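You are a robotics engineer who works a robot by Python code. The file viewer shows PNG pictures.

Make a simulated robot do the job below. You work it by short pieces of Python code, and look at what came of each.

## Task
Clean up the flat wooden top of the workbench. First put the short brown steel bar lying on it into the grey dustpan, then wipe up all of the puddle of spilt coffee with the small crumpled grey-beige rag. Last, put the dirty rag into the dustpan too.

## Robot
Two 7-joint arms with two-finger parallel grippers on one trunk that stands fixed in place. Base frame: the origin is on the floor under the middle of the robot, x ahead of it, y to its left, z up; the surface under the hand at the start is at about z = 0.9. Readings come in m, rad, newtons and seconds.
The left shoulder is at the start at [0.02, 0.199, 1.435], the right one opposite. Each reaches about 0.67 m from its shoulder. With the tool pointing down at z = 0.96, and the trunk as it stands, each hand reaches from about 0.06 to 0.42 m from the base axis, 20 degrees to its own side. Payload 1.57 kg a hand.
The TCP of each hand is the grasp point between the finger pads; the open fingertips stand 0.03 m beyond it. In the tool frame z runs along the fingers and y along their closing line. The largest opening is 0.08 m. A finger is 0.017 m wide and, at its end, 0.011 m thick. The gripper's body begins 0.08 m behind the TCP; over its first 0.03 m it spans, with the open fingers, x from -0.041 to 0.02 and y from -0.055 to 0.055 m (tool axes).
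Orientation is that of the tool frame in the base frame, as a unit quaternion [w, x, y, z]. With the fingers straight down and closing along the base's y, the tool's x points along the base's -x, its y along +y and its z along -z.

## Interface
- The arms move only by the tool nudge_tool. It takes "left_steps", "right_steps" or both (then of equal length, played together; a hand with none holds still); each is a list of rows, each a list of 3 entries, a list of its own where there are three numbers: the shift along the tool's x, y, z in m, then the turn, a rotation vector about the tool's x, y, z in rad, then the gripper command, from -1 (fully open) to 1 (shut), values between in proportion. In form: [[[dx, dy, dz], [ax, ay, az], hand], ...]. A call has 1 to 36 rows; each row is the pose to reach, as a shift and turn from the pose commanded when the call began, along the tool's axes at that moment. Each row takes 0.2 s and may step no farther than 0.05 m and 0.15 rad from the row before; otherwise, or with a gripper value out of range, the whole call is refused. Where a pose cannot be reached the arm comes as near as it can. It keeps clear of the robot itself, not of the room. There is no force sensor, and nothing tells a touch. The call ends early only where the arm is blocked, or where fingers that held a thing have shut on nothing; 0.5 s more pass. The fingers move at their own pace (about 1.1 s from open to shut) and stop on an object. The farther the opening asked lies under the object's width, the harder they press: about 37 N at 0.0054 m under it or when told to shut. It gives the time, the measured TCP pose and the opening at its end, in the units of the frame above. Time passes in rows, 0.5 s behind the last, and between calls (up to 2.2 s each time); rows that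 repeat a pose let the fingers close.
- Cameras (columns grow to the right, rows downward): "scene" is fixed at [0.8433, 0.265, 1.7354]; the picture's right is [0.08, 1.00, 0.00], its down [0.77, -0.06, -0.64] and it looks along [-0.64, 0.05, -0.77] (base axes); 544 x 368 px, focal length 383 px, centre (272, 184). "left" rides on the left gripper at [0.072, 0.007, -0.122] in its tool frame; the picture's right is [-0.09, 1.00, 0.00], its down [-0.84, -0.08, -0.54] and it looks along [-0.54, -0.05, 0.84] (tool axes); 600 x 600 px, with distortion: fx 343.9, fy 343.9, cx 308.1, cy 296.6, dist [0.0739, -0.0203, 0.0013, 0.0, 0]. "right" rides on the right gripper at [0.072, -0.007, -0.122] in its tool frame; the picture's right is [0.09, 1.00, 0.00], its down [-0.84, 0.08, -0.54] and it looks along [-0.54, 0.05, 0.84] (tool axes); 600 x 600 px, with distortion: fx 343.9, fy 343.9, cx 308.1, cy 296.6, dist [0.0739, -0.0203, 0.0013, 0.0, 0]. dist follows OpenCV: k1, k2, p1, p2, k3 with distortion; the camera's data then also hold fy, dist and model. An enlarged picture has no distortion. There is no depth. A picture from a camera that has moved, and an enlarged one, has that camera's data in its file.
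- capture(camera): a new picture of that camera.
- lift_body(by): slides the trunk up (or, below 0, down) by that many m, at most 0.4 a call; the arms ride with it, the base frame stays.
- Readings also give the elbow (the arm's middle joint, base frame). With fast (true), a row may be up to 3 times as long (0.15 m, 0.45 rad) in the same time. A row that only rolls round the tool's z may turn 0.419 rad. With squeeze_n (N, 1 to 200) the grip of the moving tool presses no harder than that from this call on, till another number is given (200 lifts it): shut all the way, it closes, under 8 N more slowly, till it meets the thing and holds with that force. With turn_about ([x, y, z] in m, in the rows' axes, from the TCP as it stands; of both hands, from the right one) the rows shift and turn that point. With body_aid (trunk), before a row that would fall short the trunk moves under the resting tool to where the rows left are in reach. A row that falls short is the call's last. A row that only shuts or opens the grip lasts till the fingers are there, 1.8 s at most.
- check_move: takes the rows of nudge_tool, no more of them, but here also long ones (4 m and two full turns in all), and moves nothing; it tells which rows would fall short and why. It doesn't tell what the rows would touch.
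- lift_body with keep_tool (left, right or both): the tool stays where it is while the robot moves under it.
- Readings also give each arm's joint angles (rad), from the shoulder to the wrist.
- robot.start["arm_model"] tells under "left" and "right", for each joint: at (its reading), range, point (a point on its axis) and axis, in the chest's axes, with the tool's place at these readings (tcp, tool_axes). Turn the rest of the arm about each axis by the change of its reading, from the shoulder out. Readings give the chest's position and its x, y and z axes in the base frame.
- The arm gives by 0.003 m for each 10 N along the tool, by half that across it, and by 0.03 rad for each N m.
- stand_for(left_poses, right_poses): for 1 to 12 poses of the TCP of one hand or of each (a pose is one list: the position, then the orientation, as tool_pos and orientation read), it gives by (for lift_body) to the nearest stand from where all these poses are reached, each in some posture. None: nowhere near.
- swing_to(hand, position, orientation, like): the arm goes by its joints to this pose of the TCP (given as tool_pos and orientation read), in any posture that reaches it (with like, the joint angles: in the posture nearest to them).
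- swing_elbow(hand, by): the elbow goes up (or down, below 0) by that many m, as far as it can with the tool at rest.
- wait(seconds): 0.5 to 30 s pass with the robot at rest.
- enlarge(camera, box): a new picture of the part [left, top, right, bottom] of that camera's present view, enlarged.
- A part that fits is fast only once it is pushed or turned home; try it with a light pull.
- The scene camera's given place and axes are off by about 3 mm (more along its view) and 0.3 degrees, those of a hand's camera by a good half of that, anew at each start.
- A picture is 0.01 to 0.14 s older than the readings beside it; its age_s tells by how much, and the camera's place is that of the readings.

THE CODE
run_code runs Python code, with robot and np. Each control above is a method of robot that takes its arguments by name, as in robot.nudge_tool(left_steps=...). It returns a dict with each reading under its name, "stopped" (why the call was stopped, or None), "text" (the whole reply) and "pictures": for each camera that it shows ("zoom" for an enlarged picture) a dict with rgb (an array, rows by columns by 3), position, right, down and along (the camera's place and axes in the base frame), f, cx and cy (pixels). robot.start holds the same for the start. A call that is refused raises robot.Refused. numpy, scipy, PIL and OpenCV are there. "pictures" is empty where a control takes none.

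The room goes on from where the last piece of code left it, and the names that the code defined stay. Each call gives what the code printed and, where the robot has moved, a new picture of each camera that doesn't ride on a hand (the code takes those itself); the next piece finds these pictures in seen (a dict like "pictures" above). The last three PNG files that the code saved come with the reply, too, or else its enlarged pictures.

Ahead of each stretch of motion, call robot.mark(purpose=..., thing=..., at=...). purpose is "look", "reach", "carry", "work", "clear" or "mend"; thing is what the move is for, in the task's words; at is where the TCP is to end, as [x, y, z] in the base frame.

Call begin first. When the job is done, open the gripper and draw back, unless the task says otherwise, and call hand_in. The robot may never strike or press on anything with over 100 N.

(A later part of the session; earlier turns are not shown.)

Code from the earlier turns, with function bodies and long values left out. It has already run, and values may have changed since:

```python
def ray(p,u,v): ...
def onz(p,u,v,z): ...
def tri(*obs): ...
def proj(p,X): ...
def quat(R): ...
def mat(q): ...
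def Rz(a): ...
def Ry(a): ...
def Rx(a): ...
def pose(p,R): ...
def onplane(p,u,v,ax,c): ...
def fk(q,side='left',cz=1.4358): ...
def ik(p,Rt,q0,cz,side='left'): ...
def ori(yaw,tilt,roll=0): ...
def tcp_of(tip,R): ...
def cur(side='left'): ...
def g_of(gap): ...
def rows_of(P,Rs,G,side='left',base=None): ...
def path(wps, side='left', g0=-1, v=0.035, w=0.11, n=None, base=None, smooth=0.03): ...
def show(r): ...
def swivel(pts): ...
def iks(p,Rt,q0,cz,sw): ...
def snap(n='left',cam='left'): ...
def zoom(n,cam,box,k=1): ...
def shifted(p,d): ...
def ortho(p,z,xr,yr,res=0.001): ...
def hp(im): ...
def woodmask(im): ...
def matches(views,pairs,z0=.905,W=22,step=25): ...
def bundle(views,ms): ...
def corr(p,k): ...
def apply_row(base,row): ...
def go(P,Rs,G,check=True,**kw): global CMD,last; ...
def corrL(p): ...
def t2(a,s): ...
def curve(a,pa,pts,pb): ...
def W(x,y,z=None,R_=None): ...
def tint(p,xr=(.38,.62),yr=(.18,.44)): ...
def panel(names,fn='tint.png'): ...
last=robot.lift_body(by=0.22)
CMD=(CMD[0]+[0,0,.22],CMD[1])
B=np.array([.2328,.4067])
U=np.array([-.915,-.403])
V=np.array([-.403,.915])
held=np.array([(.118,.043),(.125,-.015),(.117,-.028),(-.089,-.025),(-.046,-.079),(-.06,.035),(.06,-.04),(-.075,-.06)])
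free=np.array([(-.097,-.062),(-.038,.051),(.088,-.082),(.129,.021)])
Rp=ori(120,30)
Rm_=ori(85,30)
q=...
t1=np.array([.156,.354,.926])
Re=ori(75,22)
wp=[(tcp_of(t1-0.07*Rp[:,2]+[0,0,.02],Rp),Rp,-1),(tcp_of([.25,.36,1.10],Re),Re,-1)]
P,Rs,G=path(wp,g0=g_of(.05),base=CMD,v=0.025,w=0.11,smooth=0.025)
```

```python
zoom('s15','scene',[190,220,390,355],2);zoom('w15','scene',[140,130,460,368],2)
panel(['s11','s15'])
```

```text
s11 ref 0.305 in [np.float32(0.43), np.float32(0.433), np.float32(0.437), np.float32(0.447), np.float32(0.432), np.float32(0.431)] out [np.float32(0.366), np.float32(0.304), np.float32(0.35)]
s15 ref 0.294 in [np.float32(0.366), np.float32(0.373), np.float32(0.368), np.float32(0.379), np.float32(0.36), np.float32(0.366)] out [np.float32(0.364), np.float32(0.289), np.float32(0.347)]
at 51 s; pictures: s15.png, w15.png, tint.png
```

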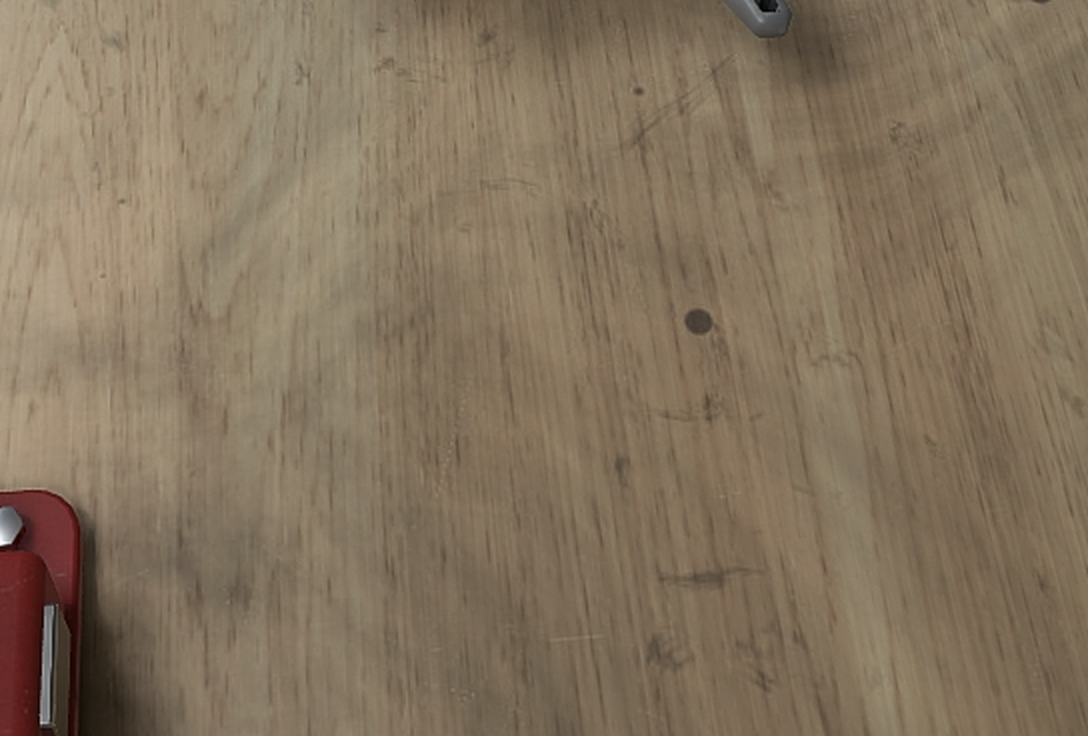

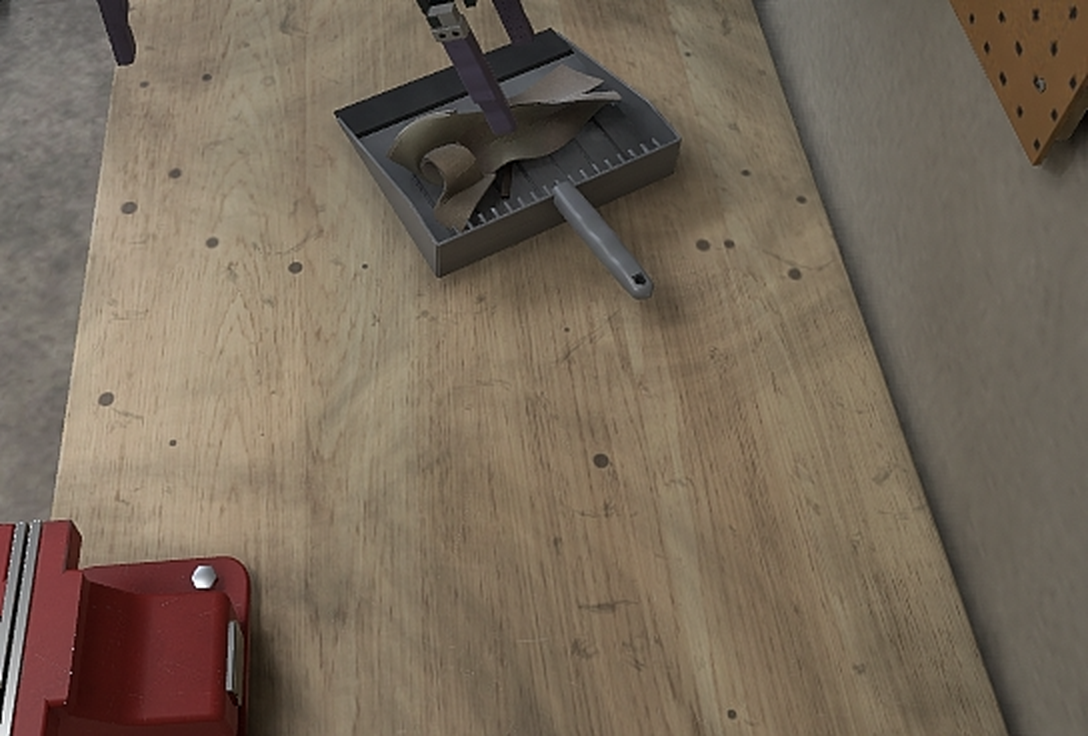

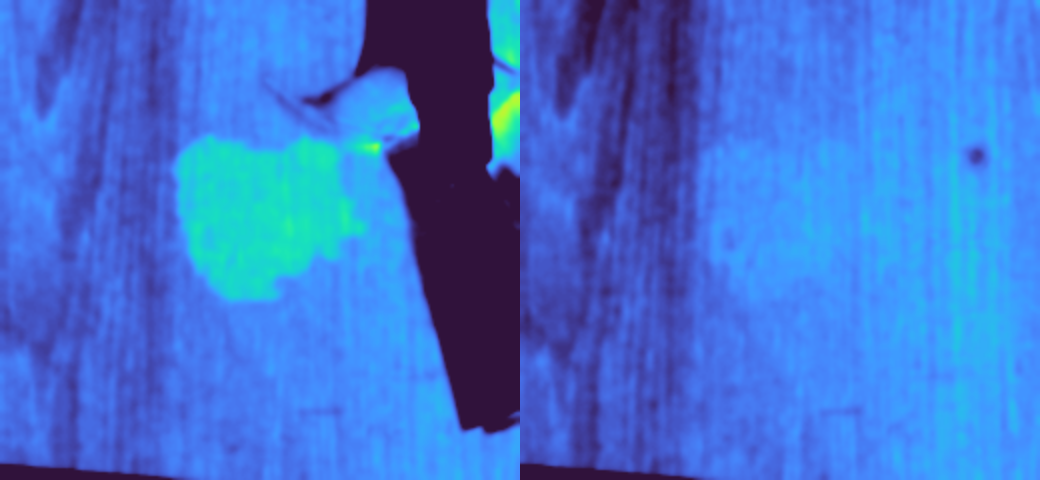

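Request:
hand_in()

```text
Handed in.
```

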